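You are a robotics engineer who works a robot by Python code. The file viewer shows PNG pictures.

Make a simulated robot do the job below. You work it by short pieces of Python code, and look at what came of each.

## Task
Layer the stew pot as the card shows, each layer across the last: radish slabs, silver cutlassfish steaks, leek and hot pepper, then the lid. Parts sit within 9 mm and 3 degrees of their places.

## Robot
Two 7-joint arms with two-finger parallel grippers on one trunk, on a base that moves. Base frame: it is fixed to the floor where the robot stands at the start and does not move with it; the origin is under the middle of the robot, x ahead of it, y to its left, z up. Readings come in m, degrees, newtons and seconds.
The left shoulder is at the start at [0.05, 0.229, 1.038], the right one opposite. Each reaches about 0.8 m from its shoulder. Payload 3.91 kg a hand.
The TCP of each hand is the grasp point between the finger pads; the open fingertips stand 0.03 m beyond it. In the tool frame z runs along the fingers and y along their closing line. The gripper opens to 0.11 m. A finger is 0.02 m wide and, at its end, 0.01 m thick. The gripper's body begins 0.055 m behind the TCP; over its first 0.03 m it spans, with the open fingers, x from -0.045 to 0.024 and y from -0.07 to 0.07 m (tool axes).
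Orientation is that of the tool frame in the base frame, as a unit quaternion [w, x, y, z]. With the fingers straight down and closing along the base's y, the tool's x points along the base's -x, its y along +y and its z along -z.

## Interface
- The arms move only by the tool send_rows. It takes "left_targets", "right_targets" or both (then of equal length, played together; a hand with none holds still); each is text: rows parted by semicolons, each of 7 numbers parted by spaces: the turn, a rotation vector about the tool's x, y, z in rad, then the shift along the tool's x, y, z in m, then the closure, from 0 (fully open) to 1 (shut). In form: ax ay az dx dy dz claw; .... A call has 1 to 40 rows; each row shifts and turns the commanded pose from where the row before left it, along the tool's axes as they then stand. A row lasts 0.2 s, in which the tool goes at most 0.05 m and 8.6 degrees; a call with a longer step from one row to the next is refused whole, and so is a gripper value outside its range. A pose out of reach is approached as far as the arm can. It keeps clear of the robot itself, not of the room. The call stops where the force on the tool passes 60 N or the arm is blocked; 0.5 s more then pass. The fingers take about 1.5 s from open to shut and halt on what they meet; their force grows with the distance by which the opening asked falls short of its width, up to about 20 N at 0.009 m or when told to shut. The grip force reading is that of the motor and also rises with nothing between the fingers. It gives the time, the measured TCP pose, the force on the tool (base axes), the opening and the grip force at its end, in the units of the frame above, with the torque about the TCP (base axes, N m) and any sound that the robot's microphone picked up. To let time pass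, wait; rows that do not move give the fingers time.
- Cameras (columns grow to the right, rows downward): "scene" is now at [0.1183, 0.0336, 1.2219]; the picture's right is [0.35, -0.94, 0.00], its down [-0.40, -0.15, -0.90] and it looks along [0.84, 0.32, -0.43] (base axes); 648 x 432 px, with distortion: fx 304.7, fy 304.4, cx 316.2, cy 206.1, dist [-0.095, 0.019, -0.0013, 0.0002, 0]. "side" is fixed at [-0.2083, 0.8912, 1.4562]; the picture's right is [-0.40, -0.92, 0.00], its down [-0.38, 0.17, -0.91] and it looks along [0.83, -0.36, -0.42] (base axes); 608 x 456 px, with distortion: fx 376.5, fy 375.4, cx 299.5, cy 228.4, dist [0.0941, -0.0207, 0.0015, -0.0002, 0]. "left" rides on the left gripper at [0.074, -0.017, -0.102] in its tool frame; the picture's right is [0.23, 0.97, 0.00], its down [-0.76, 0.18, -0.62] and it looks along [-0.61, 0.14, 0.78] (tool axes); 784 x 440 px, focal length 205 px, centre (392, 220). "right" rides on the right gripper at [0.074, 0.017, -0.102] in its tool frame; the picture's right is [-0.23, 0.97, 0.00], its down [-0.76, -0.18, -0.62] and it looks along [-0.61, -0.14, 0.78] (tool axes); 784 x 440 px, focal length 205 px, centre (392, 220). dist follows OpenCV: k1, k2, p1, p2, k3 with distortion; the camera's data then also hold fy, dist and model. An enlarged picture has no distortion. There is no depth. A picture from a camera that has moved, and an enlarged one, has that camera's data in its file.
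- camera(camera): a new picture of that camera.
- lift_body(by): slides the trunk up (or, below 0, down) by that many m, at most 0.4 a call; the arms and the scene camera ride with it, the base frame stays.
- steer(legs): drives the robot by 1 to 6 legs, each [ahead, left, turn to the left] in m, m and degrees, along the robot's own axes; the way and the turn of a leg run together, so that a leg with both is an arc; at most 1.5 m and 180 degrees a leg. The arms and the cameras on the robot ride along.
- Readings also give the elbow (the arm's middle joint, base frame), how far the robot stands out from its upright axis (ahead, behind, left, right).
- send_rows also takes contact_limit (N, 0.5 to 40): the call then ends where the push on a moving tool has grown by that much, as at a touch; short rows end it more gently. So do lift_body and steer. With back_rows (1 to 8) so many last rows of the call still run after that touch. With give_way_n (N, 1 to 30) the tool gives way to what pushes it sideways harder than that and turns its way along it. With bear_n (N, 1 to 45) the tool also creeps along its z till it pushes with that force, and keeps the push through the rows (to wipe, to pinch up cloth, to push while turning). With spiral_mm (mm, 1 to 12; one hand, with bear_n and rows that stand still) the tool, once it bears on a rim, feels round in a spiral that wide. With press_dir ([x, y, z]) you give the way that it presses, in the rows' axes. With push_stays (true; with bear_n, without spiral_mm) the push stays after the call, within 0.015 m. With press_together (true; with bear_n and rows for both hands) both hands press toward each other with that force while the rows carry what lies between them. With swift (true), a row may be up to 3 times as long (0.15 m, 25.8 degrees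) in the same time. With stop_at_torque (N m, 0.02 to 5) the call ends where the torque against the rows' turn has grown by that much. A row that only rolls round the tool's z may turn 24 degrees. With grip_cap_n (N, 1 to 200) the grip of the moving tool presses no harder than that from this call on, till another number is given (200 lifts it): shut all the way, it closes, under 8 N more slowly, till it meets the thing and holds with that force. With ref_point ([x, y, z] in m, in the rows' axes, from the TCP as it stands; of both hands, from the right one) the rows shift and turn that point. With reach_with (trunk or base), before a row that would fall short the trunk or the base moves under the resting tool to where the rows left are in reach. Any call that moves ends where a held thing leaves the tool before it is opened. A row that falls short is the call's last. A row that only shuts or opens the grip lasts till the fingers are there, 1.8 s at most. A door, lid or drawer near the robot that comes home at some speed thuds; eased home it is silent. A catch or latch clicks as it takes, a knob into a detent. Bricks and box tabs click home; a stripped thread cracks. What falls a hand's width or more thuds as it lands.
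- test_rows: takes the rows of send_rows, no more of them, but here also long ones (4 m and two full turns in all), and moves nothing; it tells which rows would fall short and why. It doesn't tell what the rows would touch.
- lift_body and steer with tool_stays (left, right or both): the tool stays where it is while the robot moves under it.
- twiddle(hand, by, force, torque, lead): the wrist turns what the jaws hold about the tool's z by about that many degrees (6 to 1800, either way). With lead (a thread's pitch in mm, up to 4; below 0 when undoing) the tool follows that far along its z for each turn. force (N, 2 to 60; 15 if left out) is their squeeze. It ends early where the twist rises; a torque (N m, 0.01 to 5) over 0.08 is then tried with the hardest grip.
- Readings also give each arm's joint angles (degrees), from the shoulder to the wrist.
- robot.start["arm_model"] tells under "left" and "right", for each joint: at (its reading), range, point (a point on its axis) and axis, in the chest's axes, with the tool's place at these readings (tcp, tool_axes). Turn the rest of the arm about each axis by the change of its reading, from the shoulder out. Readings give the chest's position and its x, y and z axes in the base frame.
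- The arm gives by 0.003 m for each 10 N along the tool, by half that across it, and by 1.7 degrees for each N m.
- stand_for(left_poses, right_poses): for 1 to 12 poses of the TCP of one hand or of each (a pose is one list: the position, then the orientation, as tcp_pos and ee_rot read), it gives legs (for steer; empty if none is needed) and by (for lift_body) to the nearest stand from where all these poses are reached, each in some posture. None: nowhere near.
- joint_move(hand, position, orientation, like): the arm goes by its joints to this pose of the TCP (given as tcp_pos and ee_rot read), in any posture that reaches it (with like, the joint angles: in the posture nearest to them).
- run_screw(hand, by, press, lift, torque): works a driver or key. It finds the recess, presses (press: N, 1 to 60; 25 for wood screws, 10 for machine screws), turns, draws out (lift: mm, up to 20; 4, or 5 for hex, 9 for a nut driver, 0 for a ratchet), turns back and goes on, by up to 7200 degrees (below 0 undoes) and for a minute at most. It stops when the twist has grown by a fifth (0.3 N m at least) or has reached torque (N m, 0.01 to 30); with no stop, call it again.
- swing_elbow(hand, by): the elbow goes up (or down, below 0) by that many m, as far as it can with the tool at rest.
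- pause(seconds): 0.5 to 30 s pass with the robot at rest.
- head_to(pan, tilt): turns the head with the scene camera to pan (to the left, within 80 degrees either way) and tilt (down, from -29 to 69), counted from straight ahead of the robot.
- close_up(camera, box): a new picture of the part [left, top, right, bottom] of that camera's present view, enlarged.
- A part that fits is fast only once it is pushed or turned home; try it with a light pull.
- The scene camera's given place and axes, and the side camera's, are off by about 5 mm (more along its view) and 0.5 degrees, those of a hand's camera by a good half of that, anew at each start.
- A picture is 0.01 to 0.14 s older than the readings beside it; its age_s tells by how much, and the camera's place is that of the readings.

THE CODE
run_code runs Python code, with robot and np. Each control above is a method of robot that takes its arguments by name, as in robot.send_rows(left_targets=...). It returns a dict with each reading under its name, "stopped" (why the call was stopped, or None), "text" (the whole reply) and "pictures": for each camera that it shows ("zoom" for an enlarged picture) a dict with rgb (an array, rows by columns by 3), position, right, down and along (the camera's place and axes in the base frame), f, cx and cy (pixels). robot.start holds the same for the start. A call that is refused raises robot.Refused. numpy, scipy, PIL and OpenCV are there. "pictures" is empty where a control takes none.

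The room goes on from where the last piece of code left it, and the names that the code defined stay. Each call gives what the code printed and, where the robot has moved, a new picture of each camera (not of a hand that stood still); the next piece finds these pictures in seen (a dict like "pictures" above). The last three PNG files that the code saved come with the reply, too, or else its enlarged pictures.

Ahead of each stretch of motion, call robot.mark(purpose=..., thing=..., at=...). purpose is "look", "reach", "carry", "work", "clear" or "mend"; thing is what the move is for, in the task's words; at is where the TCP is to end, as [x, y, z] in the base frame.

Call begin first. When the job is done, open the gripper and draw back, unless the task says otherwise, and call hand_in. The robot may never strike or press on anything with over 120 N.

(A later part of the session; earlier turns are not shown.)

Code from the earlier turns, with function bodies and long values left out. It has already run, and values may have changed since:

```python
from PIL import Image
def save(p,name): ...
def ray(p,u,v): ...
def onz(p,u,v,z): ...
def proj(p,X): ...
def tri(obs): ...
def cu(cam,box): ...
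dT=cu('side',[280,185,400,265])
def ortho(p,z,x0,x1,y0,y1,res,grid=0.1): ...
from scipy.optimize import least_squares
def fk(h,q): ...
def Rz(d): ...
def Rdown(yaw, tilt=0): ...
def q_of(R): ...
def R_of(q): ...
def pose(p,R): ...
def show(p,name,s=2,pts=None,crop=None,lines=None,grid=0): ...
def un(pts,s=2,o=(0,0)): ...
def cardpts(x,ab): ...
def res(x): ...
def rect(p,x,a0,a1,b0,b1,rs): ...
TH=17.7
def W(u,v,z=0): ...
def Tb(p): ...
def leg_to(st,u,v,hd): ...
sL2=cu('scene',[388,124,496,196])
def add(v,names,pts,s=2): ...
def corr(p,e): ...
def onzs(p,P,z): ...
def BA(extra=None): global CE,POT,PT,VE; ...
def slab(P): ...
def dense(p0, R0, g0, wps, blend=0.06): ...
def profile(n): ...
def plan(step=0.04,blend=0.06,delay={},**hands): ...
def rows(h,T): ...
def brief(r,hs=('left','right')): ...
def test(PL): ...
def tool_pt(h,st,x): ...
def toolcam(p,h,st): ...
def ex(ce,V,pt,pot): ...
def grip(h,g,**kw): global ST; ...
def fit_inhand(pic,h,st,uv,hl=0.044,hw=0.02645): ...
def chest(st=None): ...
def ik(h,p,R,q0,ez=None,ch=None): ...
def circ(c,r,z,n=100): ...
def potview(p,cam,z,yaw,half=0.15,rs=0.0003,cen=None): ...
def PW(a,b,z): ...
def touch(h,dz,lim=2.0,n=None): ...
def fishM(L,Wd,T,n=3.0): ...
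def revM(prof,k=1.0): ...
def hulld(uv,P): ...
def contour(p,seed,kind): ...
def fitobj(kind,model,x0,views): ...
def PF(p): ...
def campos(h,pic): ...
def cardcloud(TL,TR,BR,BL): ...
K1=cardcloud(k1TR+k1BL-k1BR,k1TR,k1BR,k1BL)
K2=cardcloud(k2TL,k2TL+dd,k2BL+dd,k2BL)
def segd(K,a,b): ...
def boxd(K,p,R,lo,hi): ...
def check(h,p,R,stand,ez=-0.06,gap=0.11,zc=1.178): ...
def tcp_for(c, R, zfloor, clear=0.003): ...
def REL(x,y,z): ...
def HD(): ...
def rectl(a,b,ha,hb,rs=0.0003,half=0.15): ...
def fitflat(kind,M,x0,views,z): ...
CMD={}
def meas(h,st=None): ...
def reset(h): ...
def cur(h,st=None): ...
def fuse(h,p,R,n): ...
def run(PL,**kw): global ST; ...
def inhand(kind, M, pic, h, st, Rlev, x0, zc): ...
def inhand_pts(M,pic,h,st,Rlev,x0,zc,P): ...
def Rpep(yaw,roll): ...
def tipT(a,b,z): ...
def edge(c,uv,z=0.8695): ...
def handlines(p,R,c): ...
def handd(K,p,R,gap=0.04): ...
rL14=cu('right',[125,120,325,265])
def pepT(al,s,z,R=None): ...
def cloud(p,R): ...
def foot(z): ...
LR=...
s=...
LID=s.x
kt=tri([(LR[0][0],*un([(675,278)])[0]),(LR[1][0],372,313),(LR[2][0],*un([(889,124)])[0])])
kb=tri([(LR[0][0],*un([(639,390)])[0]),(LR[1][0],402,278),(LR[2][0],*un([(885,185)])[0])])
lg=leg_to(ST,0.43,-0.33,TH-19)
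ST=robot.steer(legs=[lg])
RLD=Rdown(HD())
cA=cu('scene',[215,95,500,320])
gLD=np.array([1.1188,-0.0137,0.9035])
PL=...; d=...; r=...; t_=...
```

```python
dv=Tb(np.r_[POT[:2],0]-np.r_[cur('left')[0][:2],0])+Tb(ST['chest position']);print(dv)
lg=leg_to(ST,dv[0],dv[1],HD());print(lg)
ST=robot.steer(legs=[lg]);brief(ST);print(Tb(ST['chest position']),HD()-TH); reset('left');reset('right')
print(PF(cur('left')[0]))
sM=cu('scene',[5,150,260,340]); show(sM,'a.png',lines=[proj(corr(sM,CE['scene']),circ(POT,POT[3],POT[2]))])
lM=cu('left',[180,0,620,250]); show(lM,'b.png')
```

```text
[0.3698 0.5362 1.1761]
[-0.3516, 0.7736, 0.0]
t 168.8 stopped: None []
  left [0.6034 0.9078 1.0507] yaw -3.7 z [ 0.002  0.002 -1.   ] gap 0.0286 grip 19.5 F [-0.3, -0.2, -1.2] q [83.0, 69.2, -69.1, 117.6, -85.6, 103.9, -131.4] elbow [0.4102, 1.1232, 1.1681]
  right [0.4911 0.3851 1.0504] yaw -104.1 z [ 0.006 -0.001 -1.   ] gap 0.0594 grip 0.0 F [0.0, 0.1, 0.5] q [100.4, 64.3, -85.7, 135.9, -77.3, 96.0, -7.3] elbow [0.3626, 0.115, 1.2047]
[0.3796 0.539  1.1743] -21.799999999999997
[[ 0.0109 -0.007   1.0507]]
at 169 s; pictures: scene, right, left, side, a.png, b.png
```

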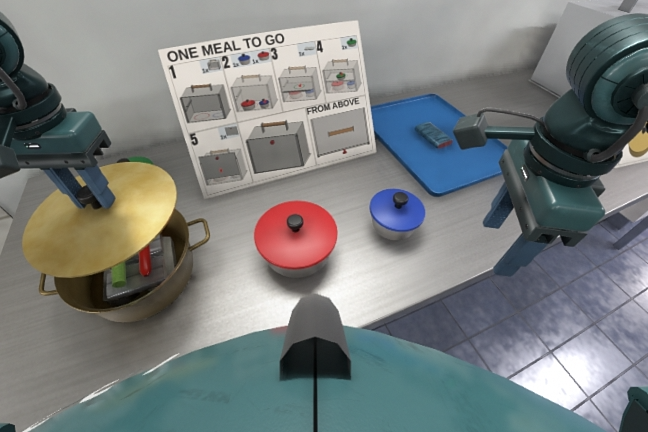

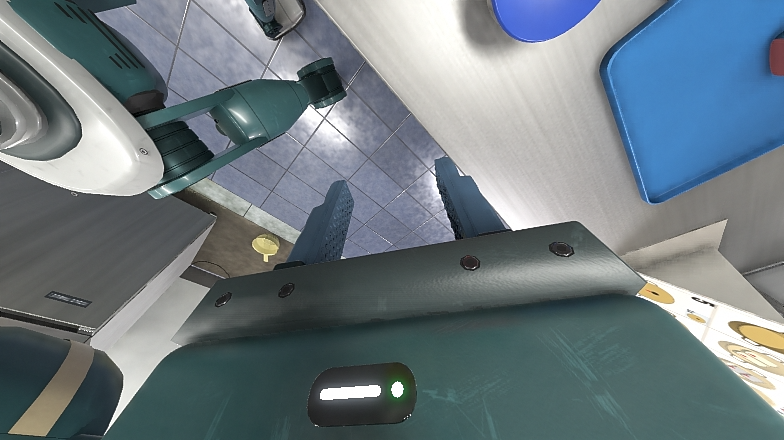

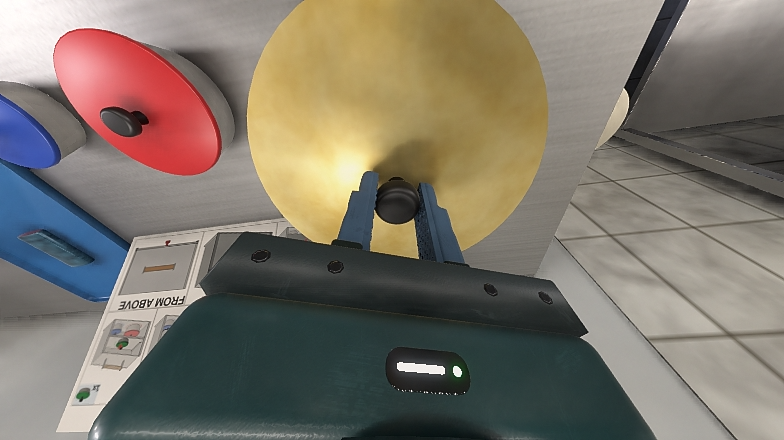

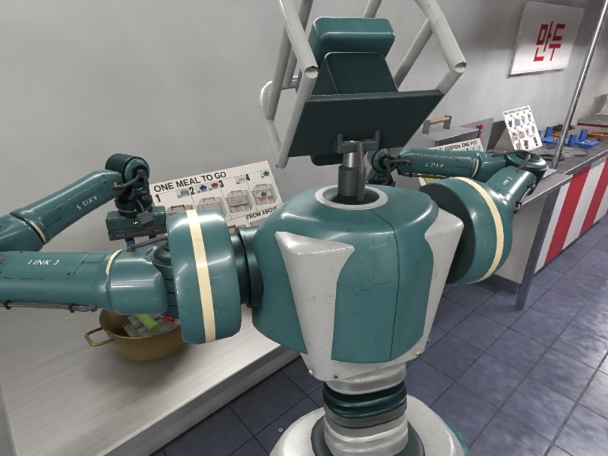

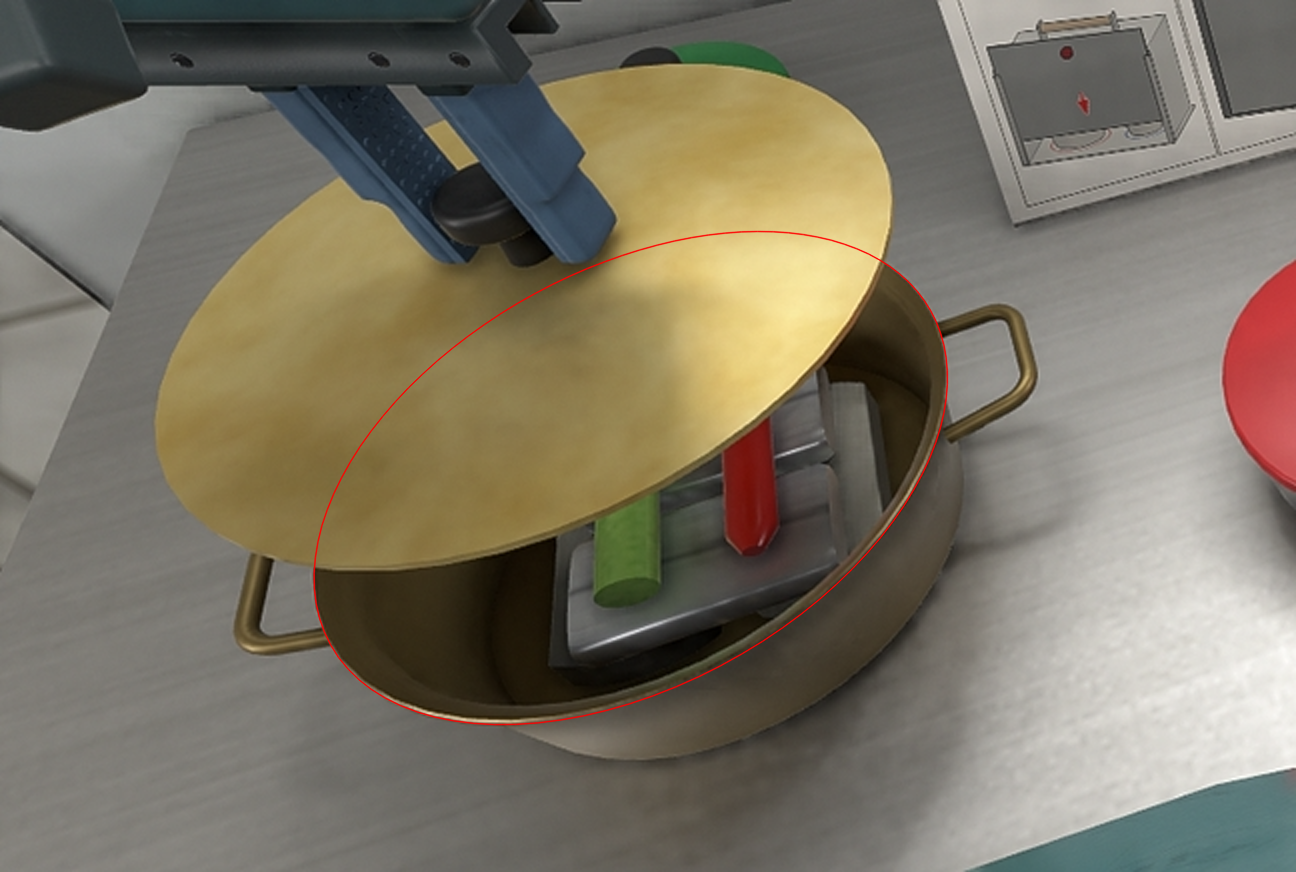

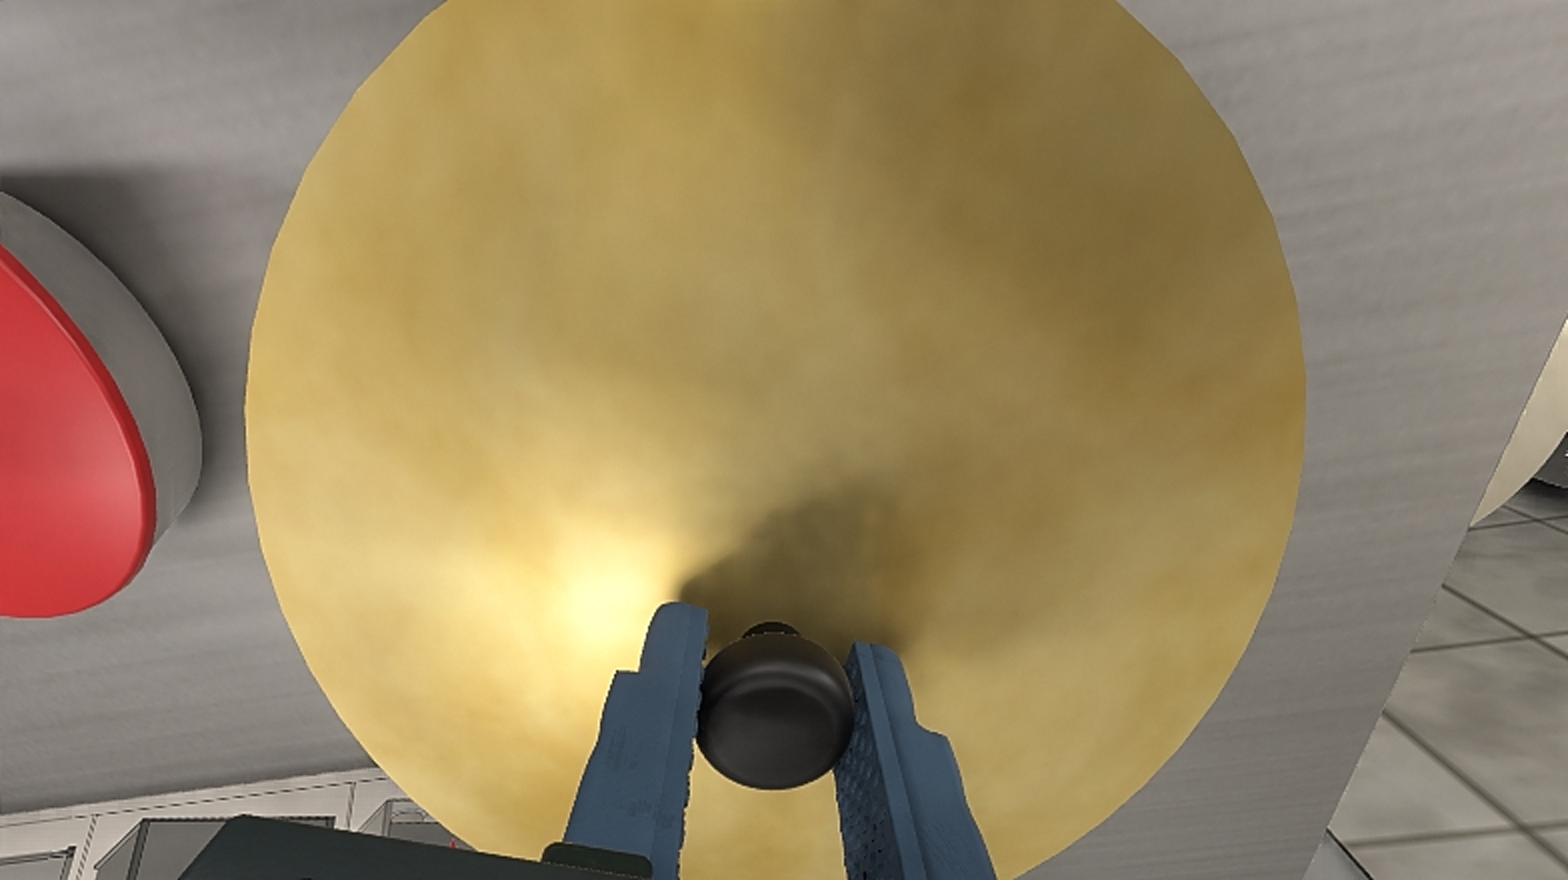

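```python
A=[(corr(sM,CE['scene']),un([(155,425),(185,320),(300,206),(430,127),(600,73),(700,64),(820,90),(891,190),(215,530)])),
   (corr(lM,CE['left']),un([(445,0),(357,90),(275,245),(245,405),(270,590),(345,740),(450,846),(1118,0),(1230,135),(1297,300),(1305,440),(1268,620),(1190,760),(1050,862)]))]
s=least_squares(lambda x:np.concatenate([np.hypot(*(onzs(c,P,x[2])[:,:2]-x[:2]).T)-x[3] for c,P in A]),[.6,.91,1.0,.108]);print(s.x,s.fun.std())
pe=(cur('left')[0]+campos('left',lM))/2; off=s.x[:3]-pe; print('lid centre from TCP',off)
CMD['left']=(pe,CMD['left'][1],2)
tD=POT[:2]-0.7*off[:2]; RLD=Rdown(-3.7)
r=run(plan(step=0.018,left=[([*tD,1.01],RLD,None),([*tD,0.981],None,None)]))
sM=cu('scene',[25,190,235,335]); show(sM,'a.png')
dM=cu('side',[75,275,220,375]); show(dM,'b.png')
```

```text
[0.6036 0.9082 1.0045 0.1088] 0.0014726522064143542
lid centre from TCP [ 0.0003  0.0002 -0.0463]
t 170.5 stopped: None []
  left [0.5899 0.9098 0.9796] yaw -3.9 z [ 0.002 -0.    -1.   ] gap 0.0286 grip 19.9 F [0.7, 0.3, -1.1] q [74.2, 72.7, -73.1, 122.0, -93.2, 94.0, -131.4] elbow [0.3885, 1.1325, 1.1494]
  err left [-0.0006 -0.0007 -0.0014] [-0.   -0.11 -0.2 ]
at 171 s; pictures: scene, left, side, a.png, b.png
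```

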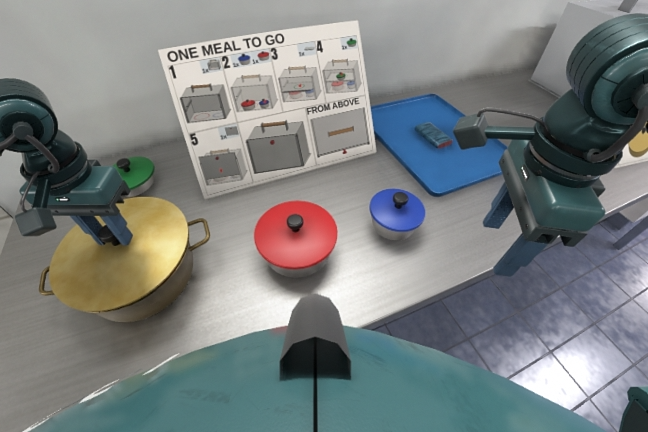

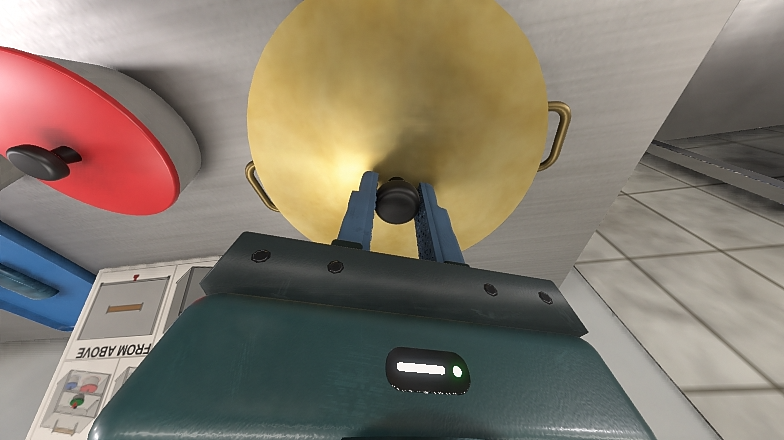

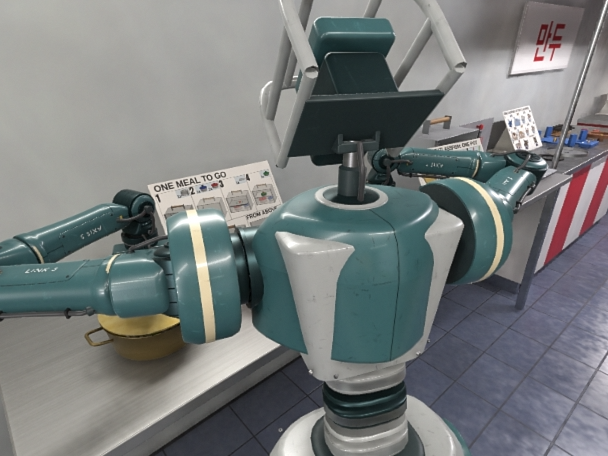

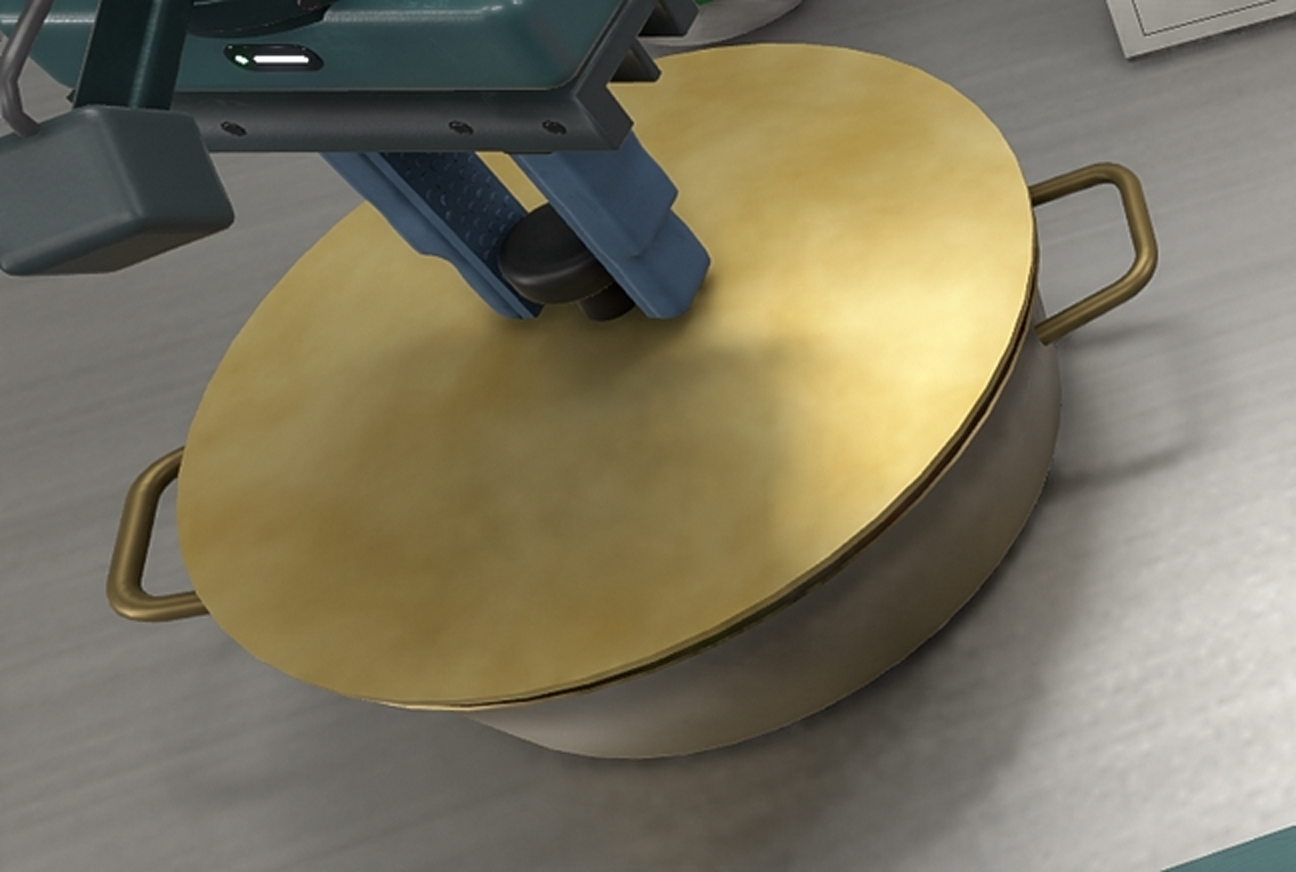

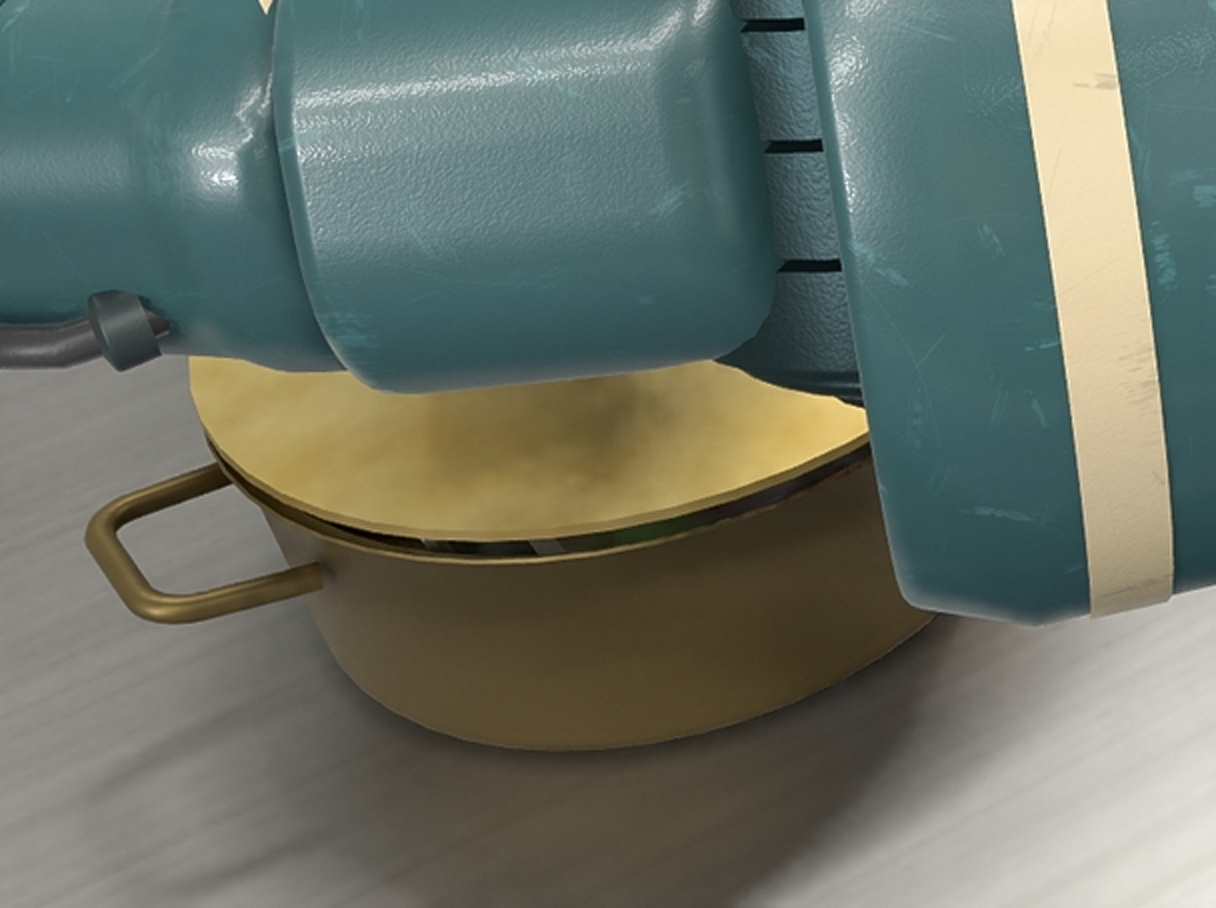

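```python
p,R=cur('left')
r=run({'left':[(np.r_[tD,p[2]-0.0016*(i+1)],RLD,0) for i in range(10)]},contact_limit=5)
print(r['text'][:420])
sM=cu('scene',[25,190,235,335]); show(sM,'a.png')
dM=cu('side',[75,275,220,375]); show(dM,'b.png')
```

```text
t 172.6 stopped: stopped in row 8 (left hand): the force on the tool changed by as much as was asked; the commanded pose now lies on the row's line, as far along as the tool got []
  left [0.5912 0.9106 0.9729] yaw -3.9 z [ 0.002 -0.    -1.   ] gap 0.0286 grip 20.1 F [0.4, -0.6, -0.5] q [73.1, 72.7, -73.5, 121.6, -94.2, 92.9, -131.7] elbow [0.3903, 1.1339, 1.1504]
  err left [0.0007 0.0001 0.0084] [-0.   -0.11 -0.2 ]
t: 172.6
left_tcp_pos: [0.5912, 0.9106, 0.9729]
left_ee_rot: [0.001, 0.034, 0.999, 0.0]
left_contact_force: [0.4, -0.6, -0.5]
left_torque: [-0.05, -0.01, 0.05]
left_finger_gap: 0.0286
left_grasp_force: 20.1
left_joint angles: [73.1, 72.7, -73.5, 121.6, -94.2, 92.9, -131.7]
left_elbow: [0.3903, 1.1339, 1.1504]
right_tcp_pos: [0.4906, 0.385, 1.0505]
right_ee_rot: [0.001, 0.789, 0.614, 0.002]
right_contact_force: [0.4,
at 173 s; pictures: scene, left, side, a.png, b.png
```

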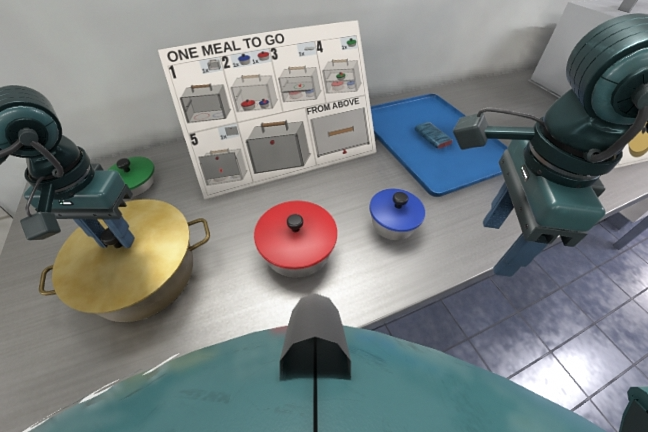

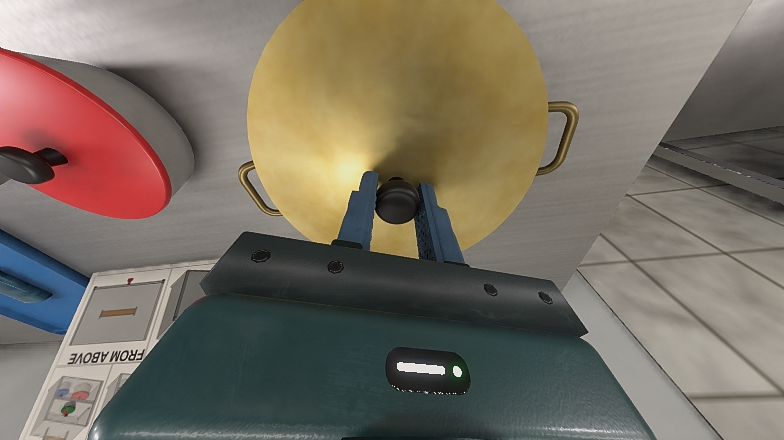

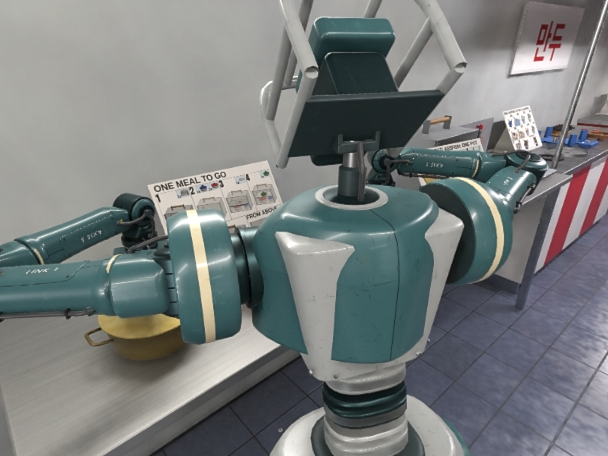

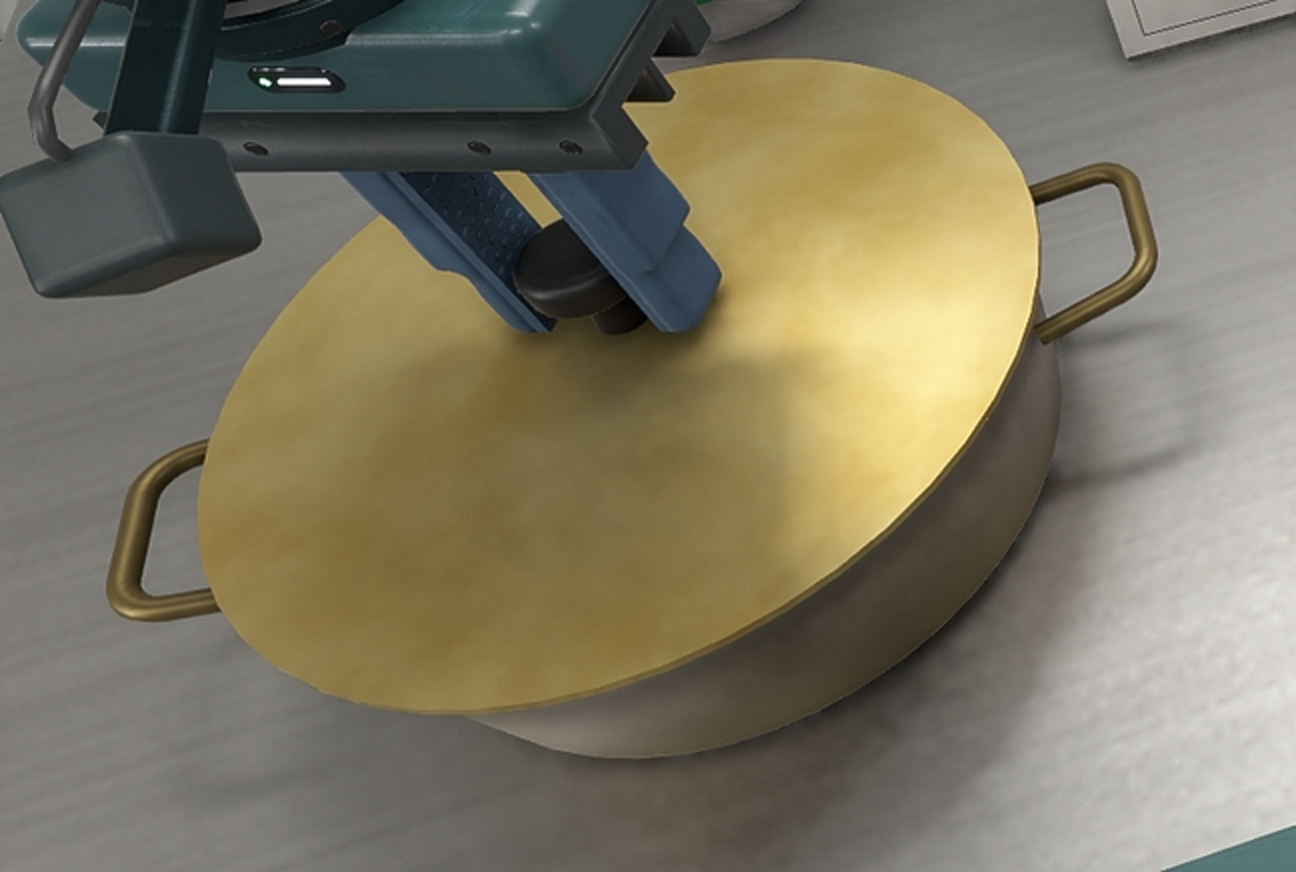

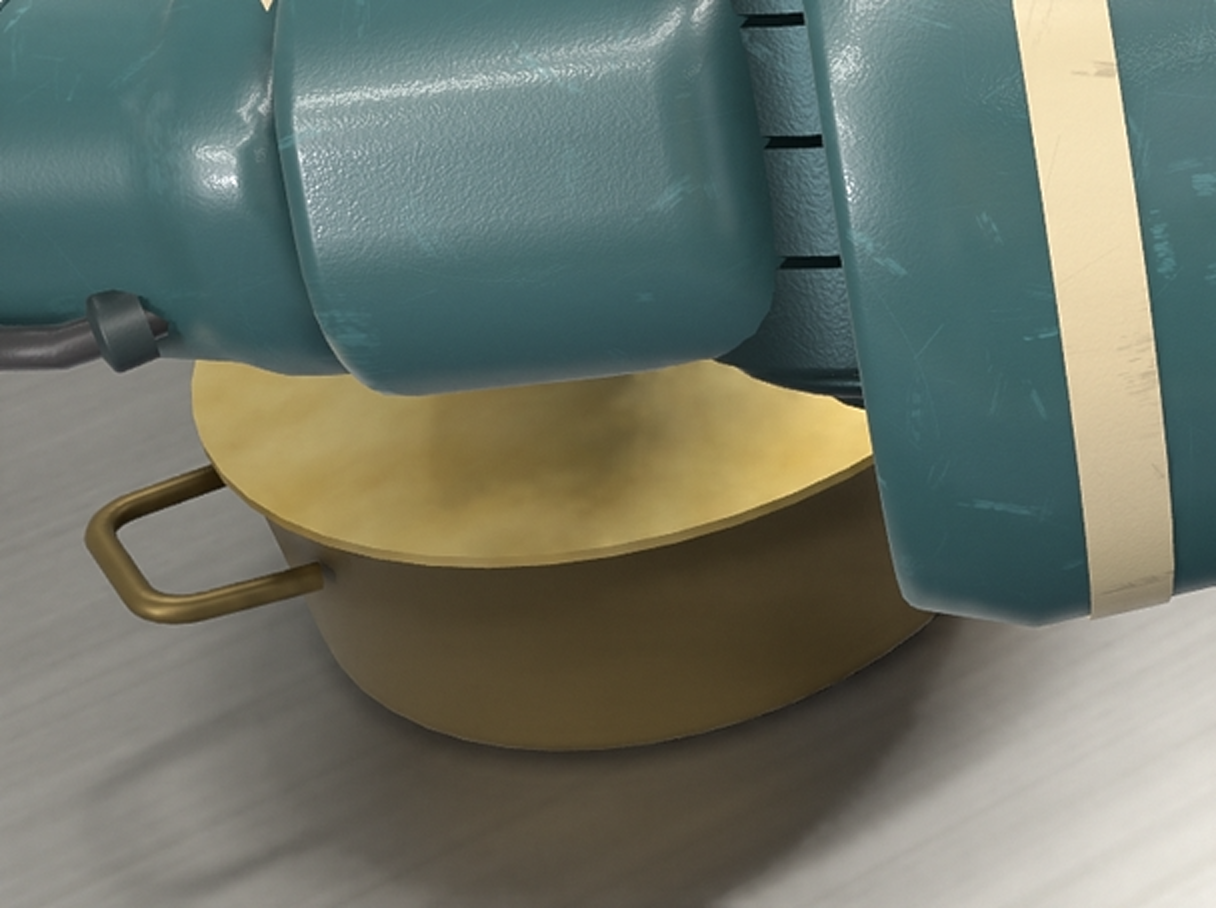

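```python
end=REL(0.35,0.15,1.11)
robot.mark(purpose='clear',thing='lid',at=[float(a) for a in end])
r=grip('left',0.055)
p,R=cur('left')
PL=plan(step=0.035,blend=0.04,left=[(p+[0,0,0.10],None,0.07),(end,None,0.09)])
r=run(PL); brief(r)
sM=cu('scene',[25,190,235,335]); c=corr(sM,CE['scene']); show(sM,'a.png',lines=[proj(c,circ(POT,0.1087,0.9262))])
lM=cu('left',[450,50,720,270]); c=corr(lM,CE['left']); show(lM,'b.png',lines=[proj(c,circ(POT,0.1087,0.9262))])
```

```text
t 173.4 stopped: None []
  left [0.5912 0.9106 0.9728] yaw -3.9 z [ 0.002 -0.    -1.   ] gap 0.0546 grip 0.0 F [0.5, -0.1, 0.5] q [73.1, 72.7, -73.5, 121.6, -94.2, 92.9, -131.7] elbow [0.3903, 1.1339, 1.1504]
t 175.8 stopped: None []
  left [0.5565 0.7554 1.11  ] yaw -3.6 z [-0.004  0.    -1.   ] gap 0.09 grip 0.1 F [0.0, -0.2, -0.3] q [101.5, 44.9, -77.6, 121.3, -71.8, 102.9, -100.2] elbow [0.5049, 1.0403, 1.2261]
  err left [-0.0004  0.0014  0.    ] [0.01 0.34 0.35]
t 175.8 stopped: None []
  left [0.5565 0.7554 1.11  ] yaw -3.6 z [-0.004  0.    -1.   ] gap 0.09 grip 0.1 F [0.0, -0.2, -0.3] q [101.5, 44.9, -77.6, 121.3, -71.8, 102.9, -100.2] elbow [0.5049, 1.0403, 1.2261]
  right [0.4907 0.385  1.0505] yaw -104.1 z [ 0.004  0.001 -1.   ] gap 0.0594 grip 0.0 F [-0.4, 1.7, -0.4] q [101.4, 64.3, -86.9, 135.9, -77.2, 95.5, -7.4] elbow [0.3619, 0.1136, 1.2056]
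at 176 s; pictures: scene, left, side, a.png, b.png
```

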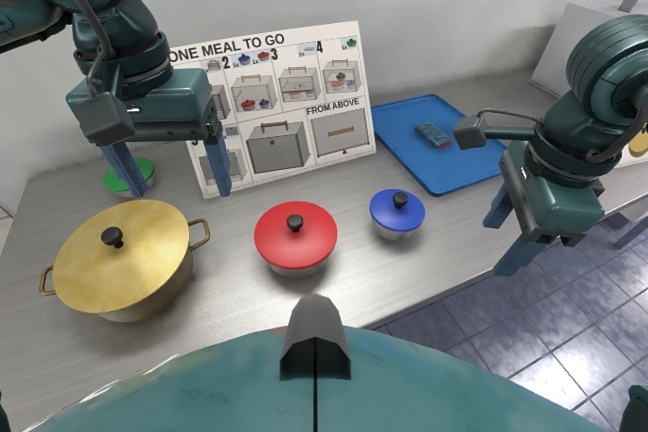

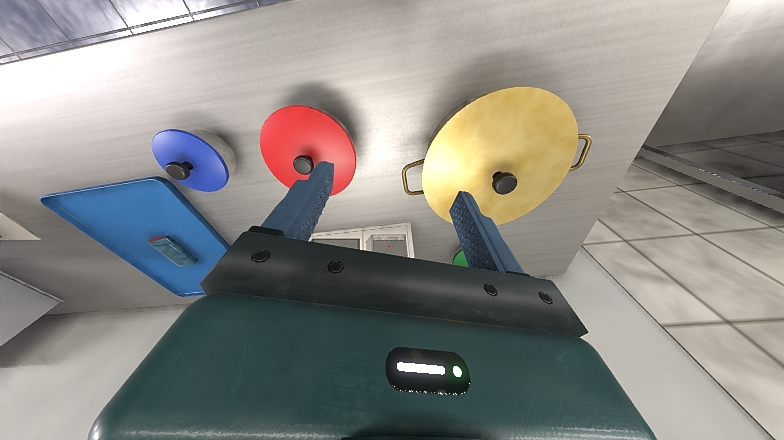

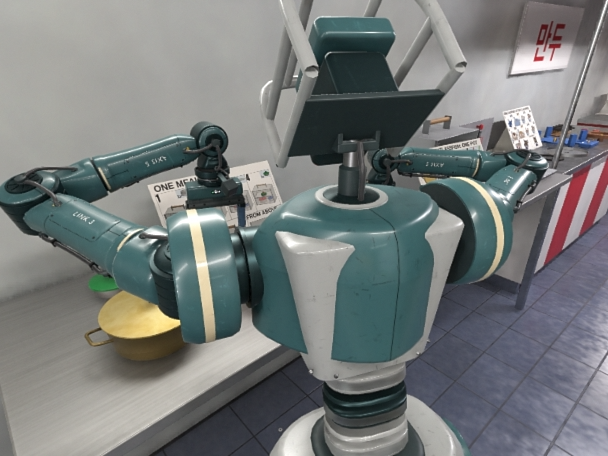

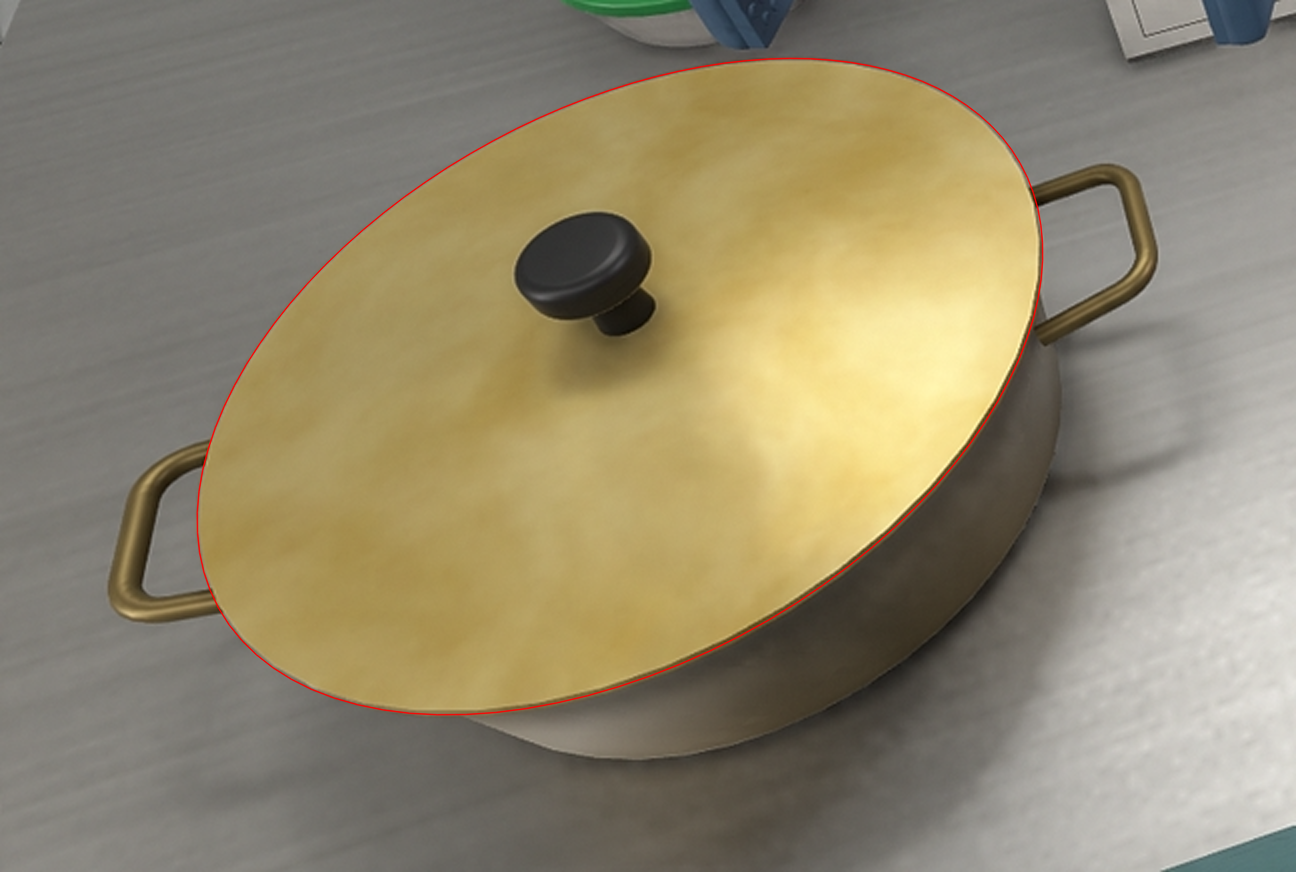

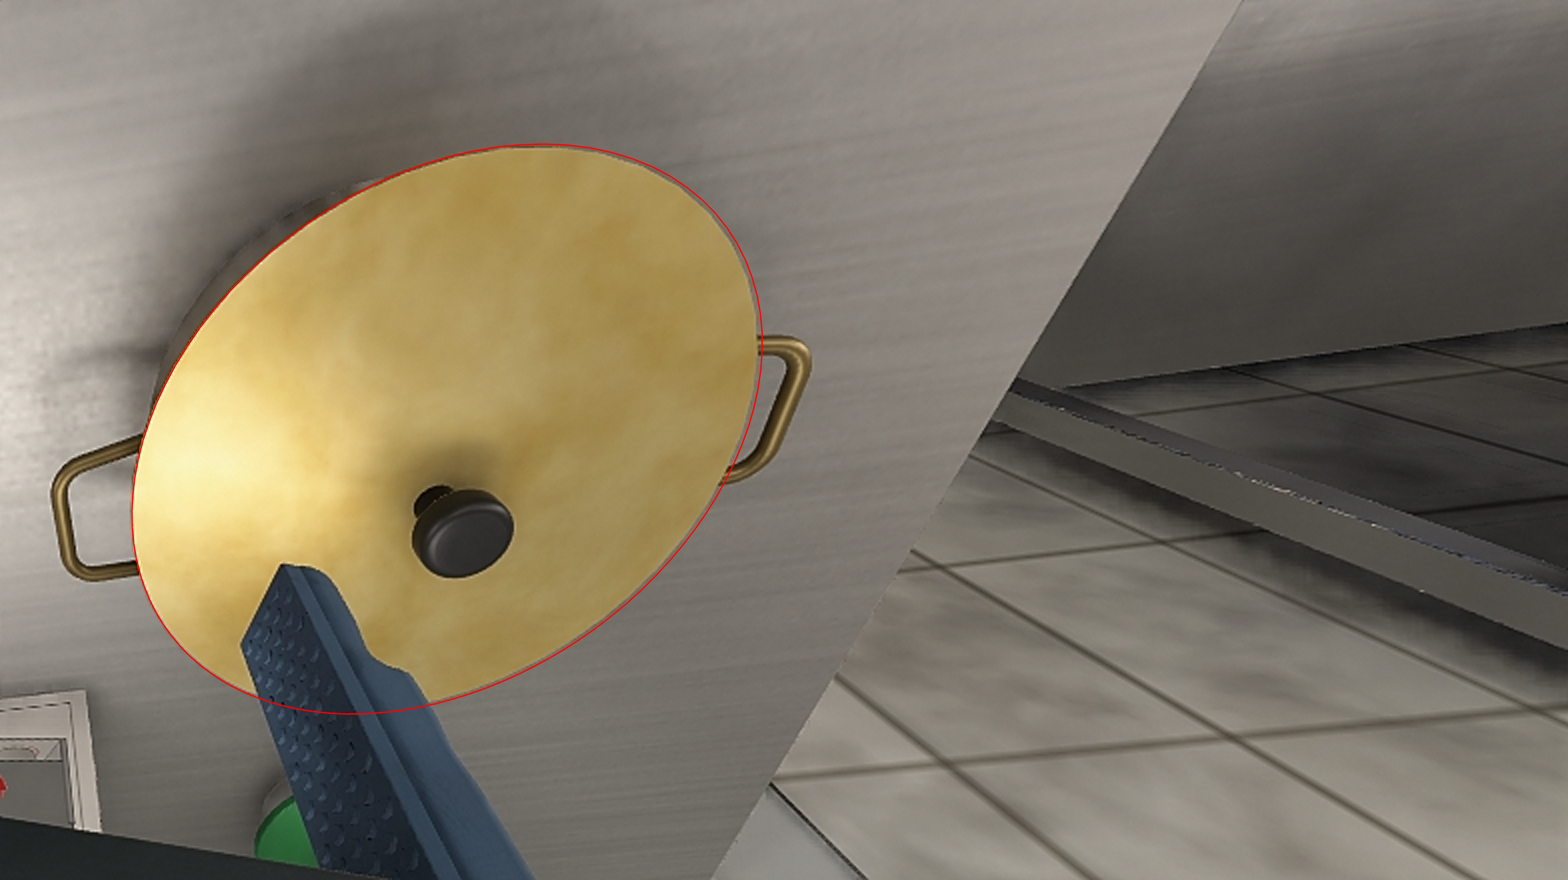

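Request:
hand_in()

```text
Handed in.
```

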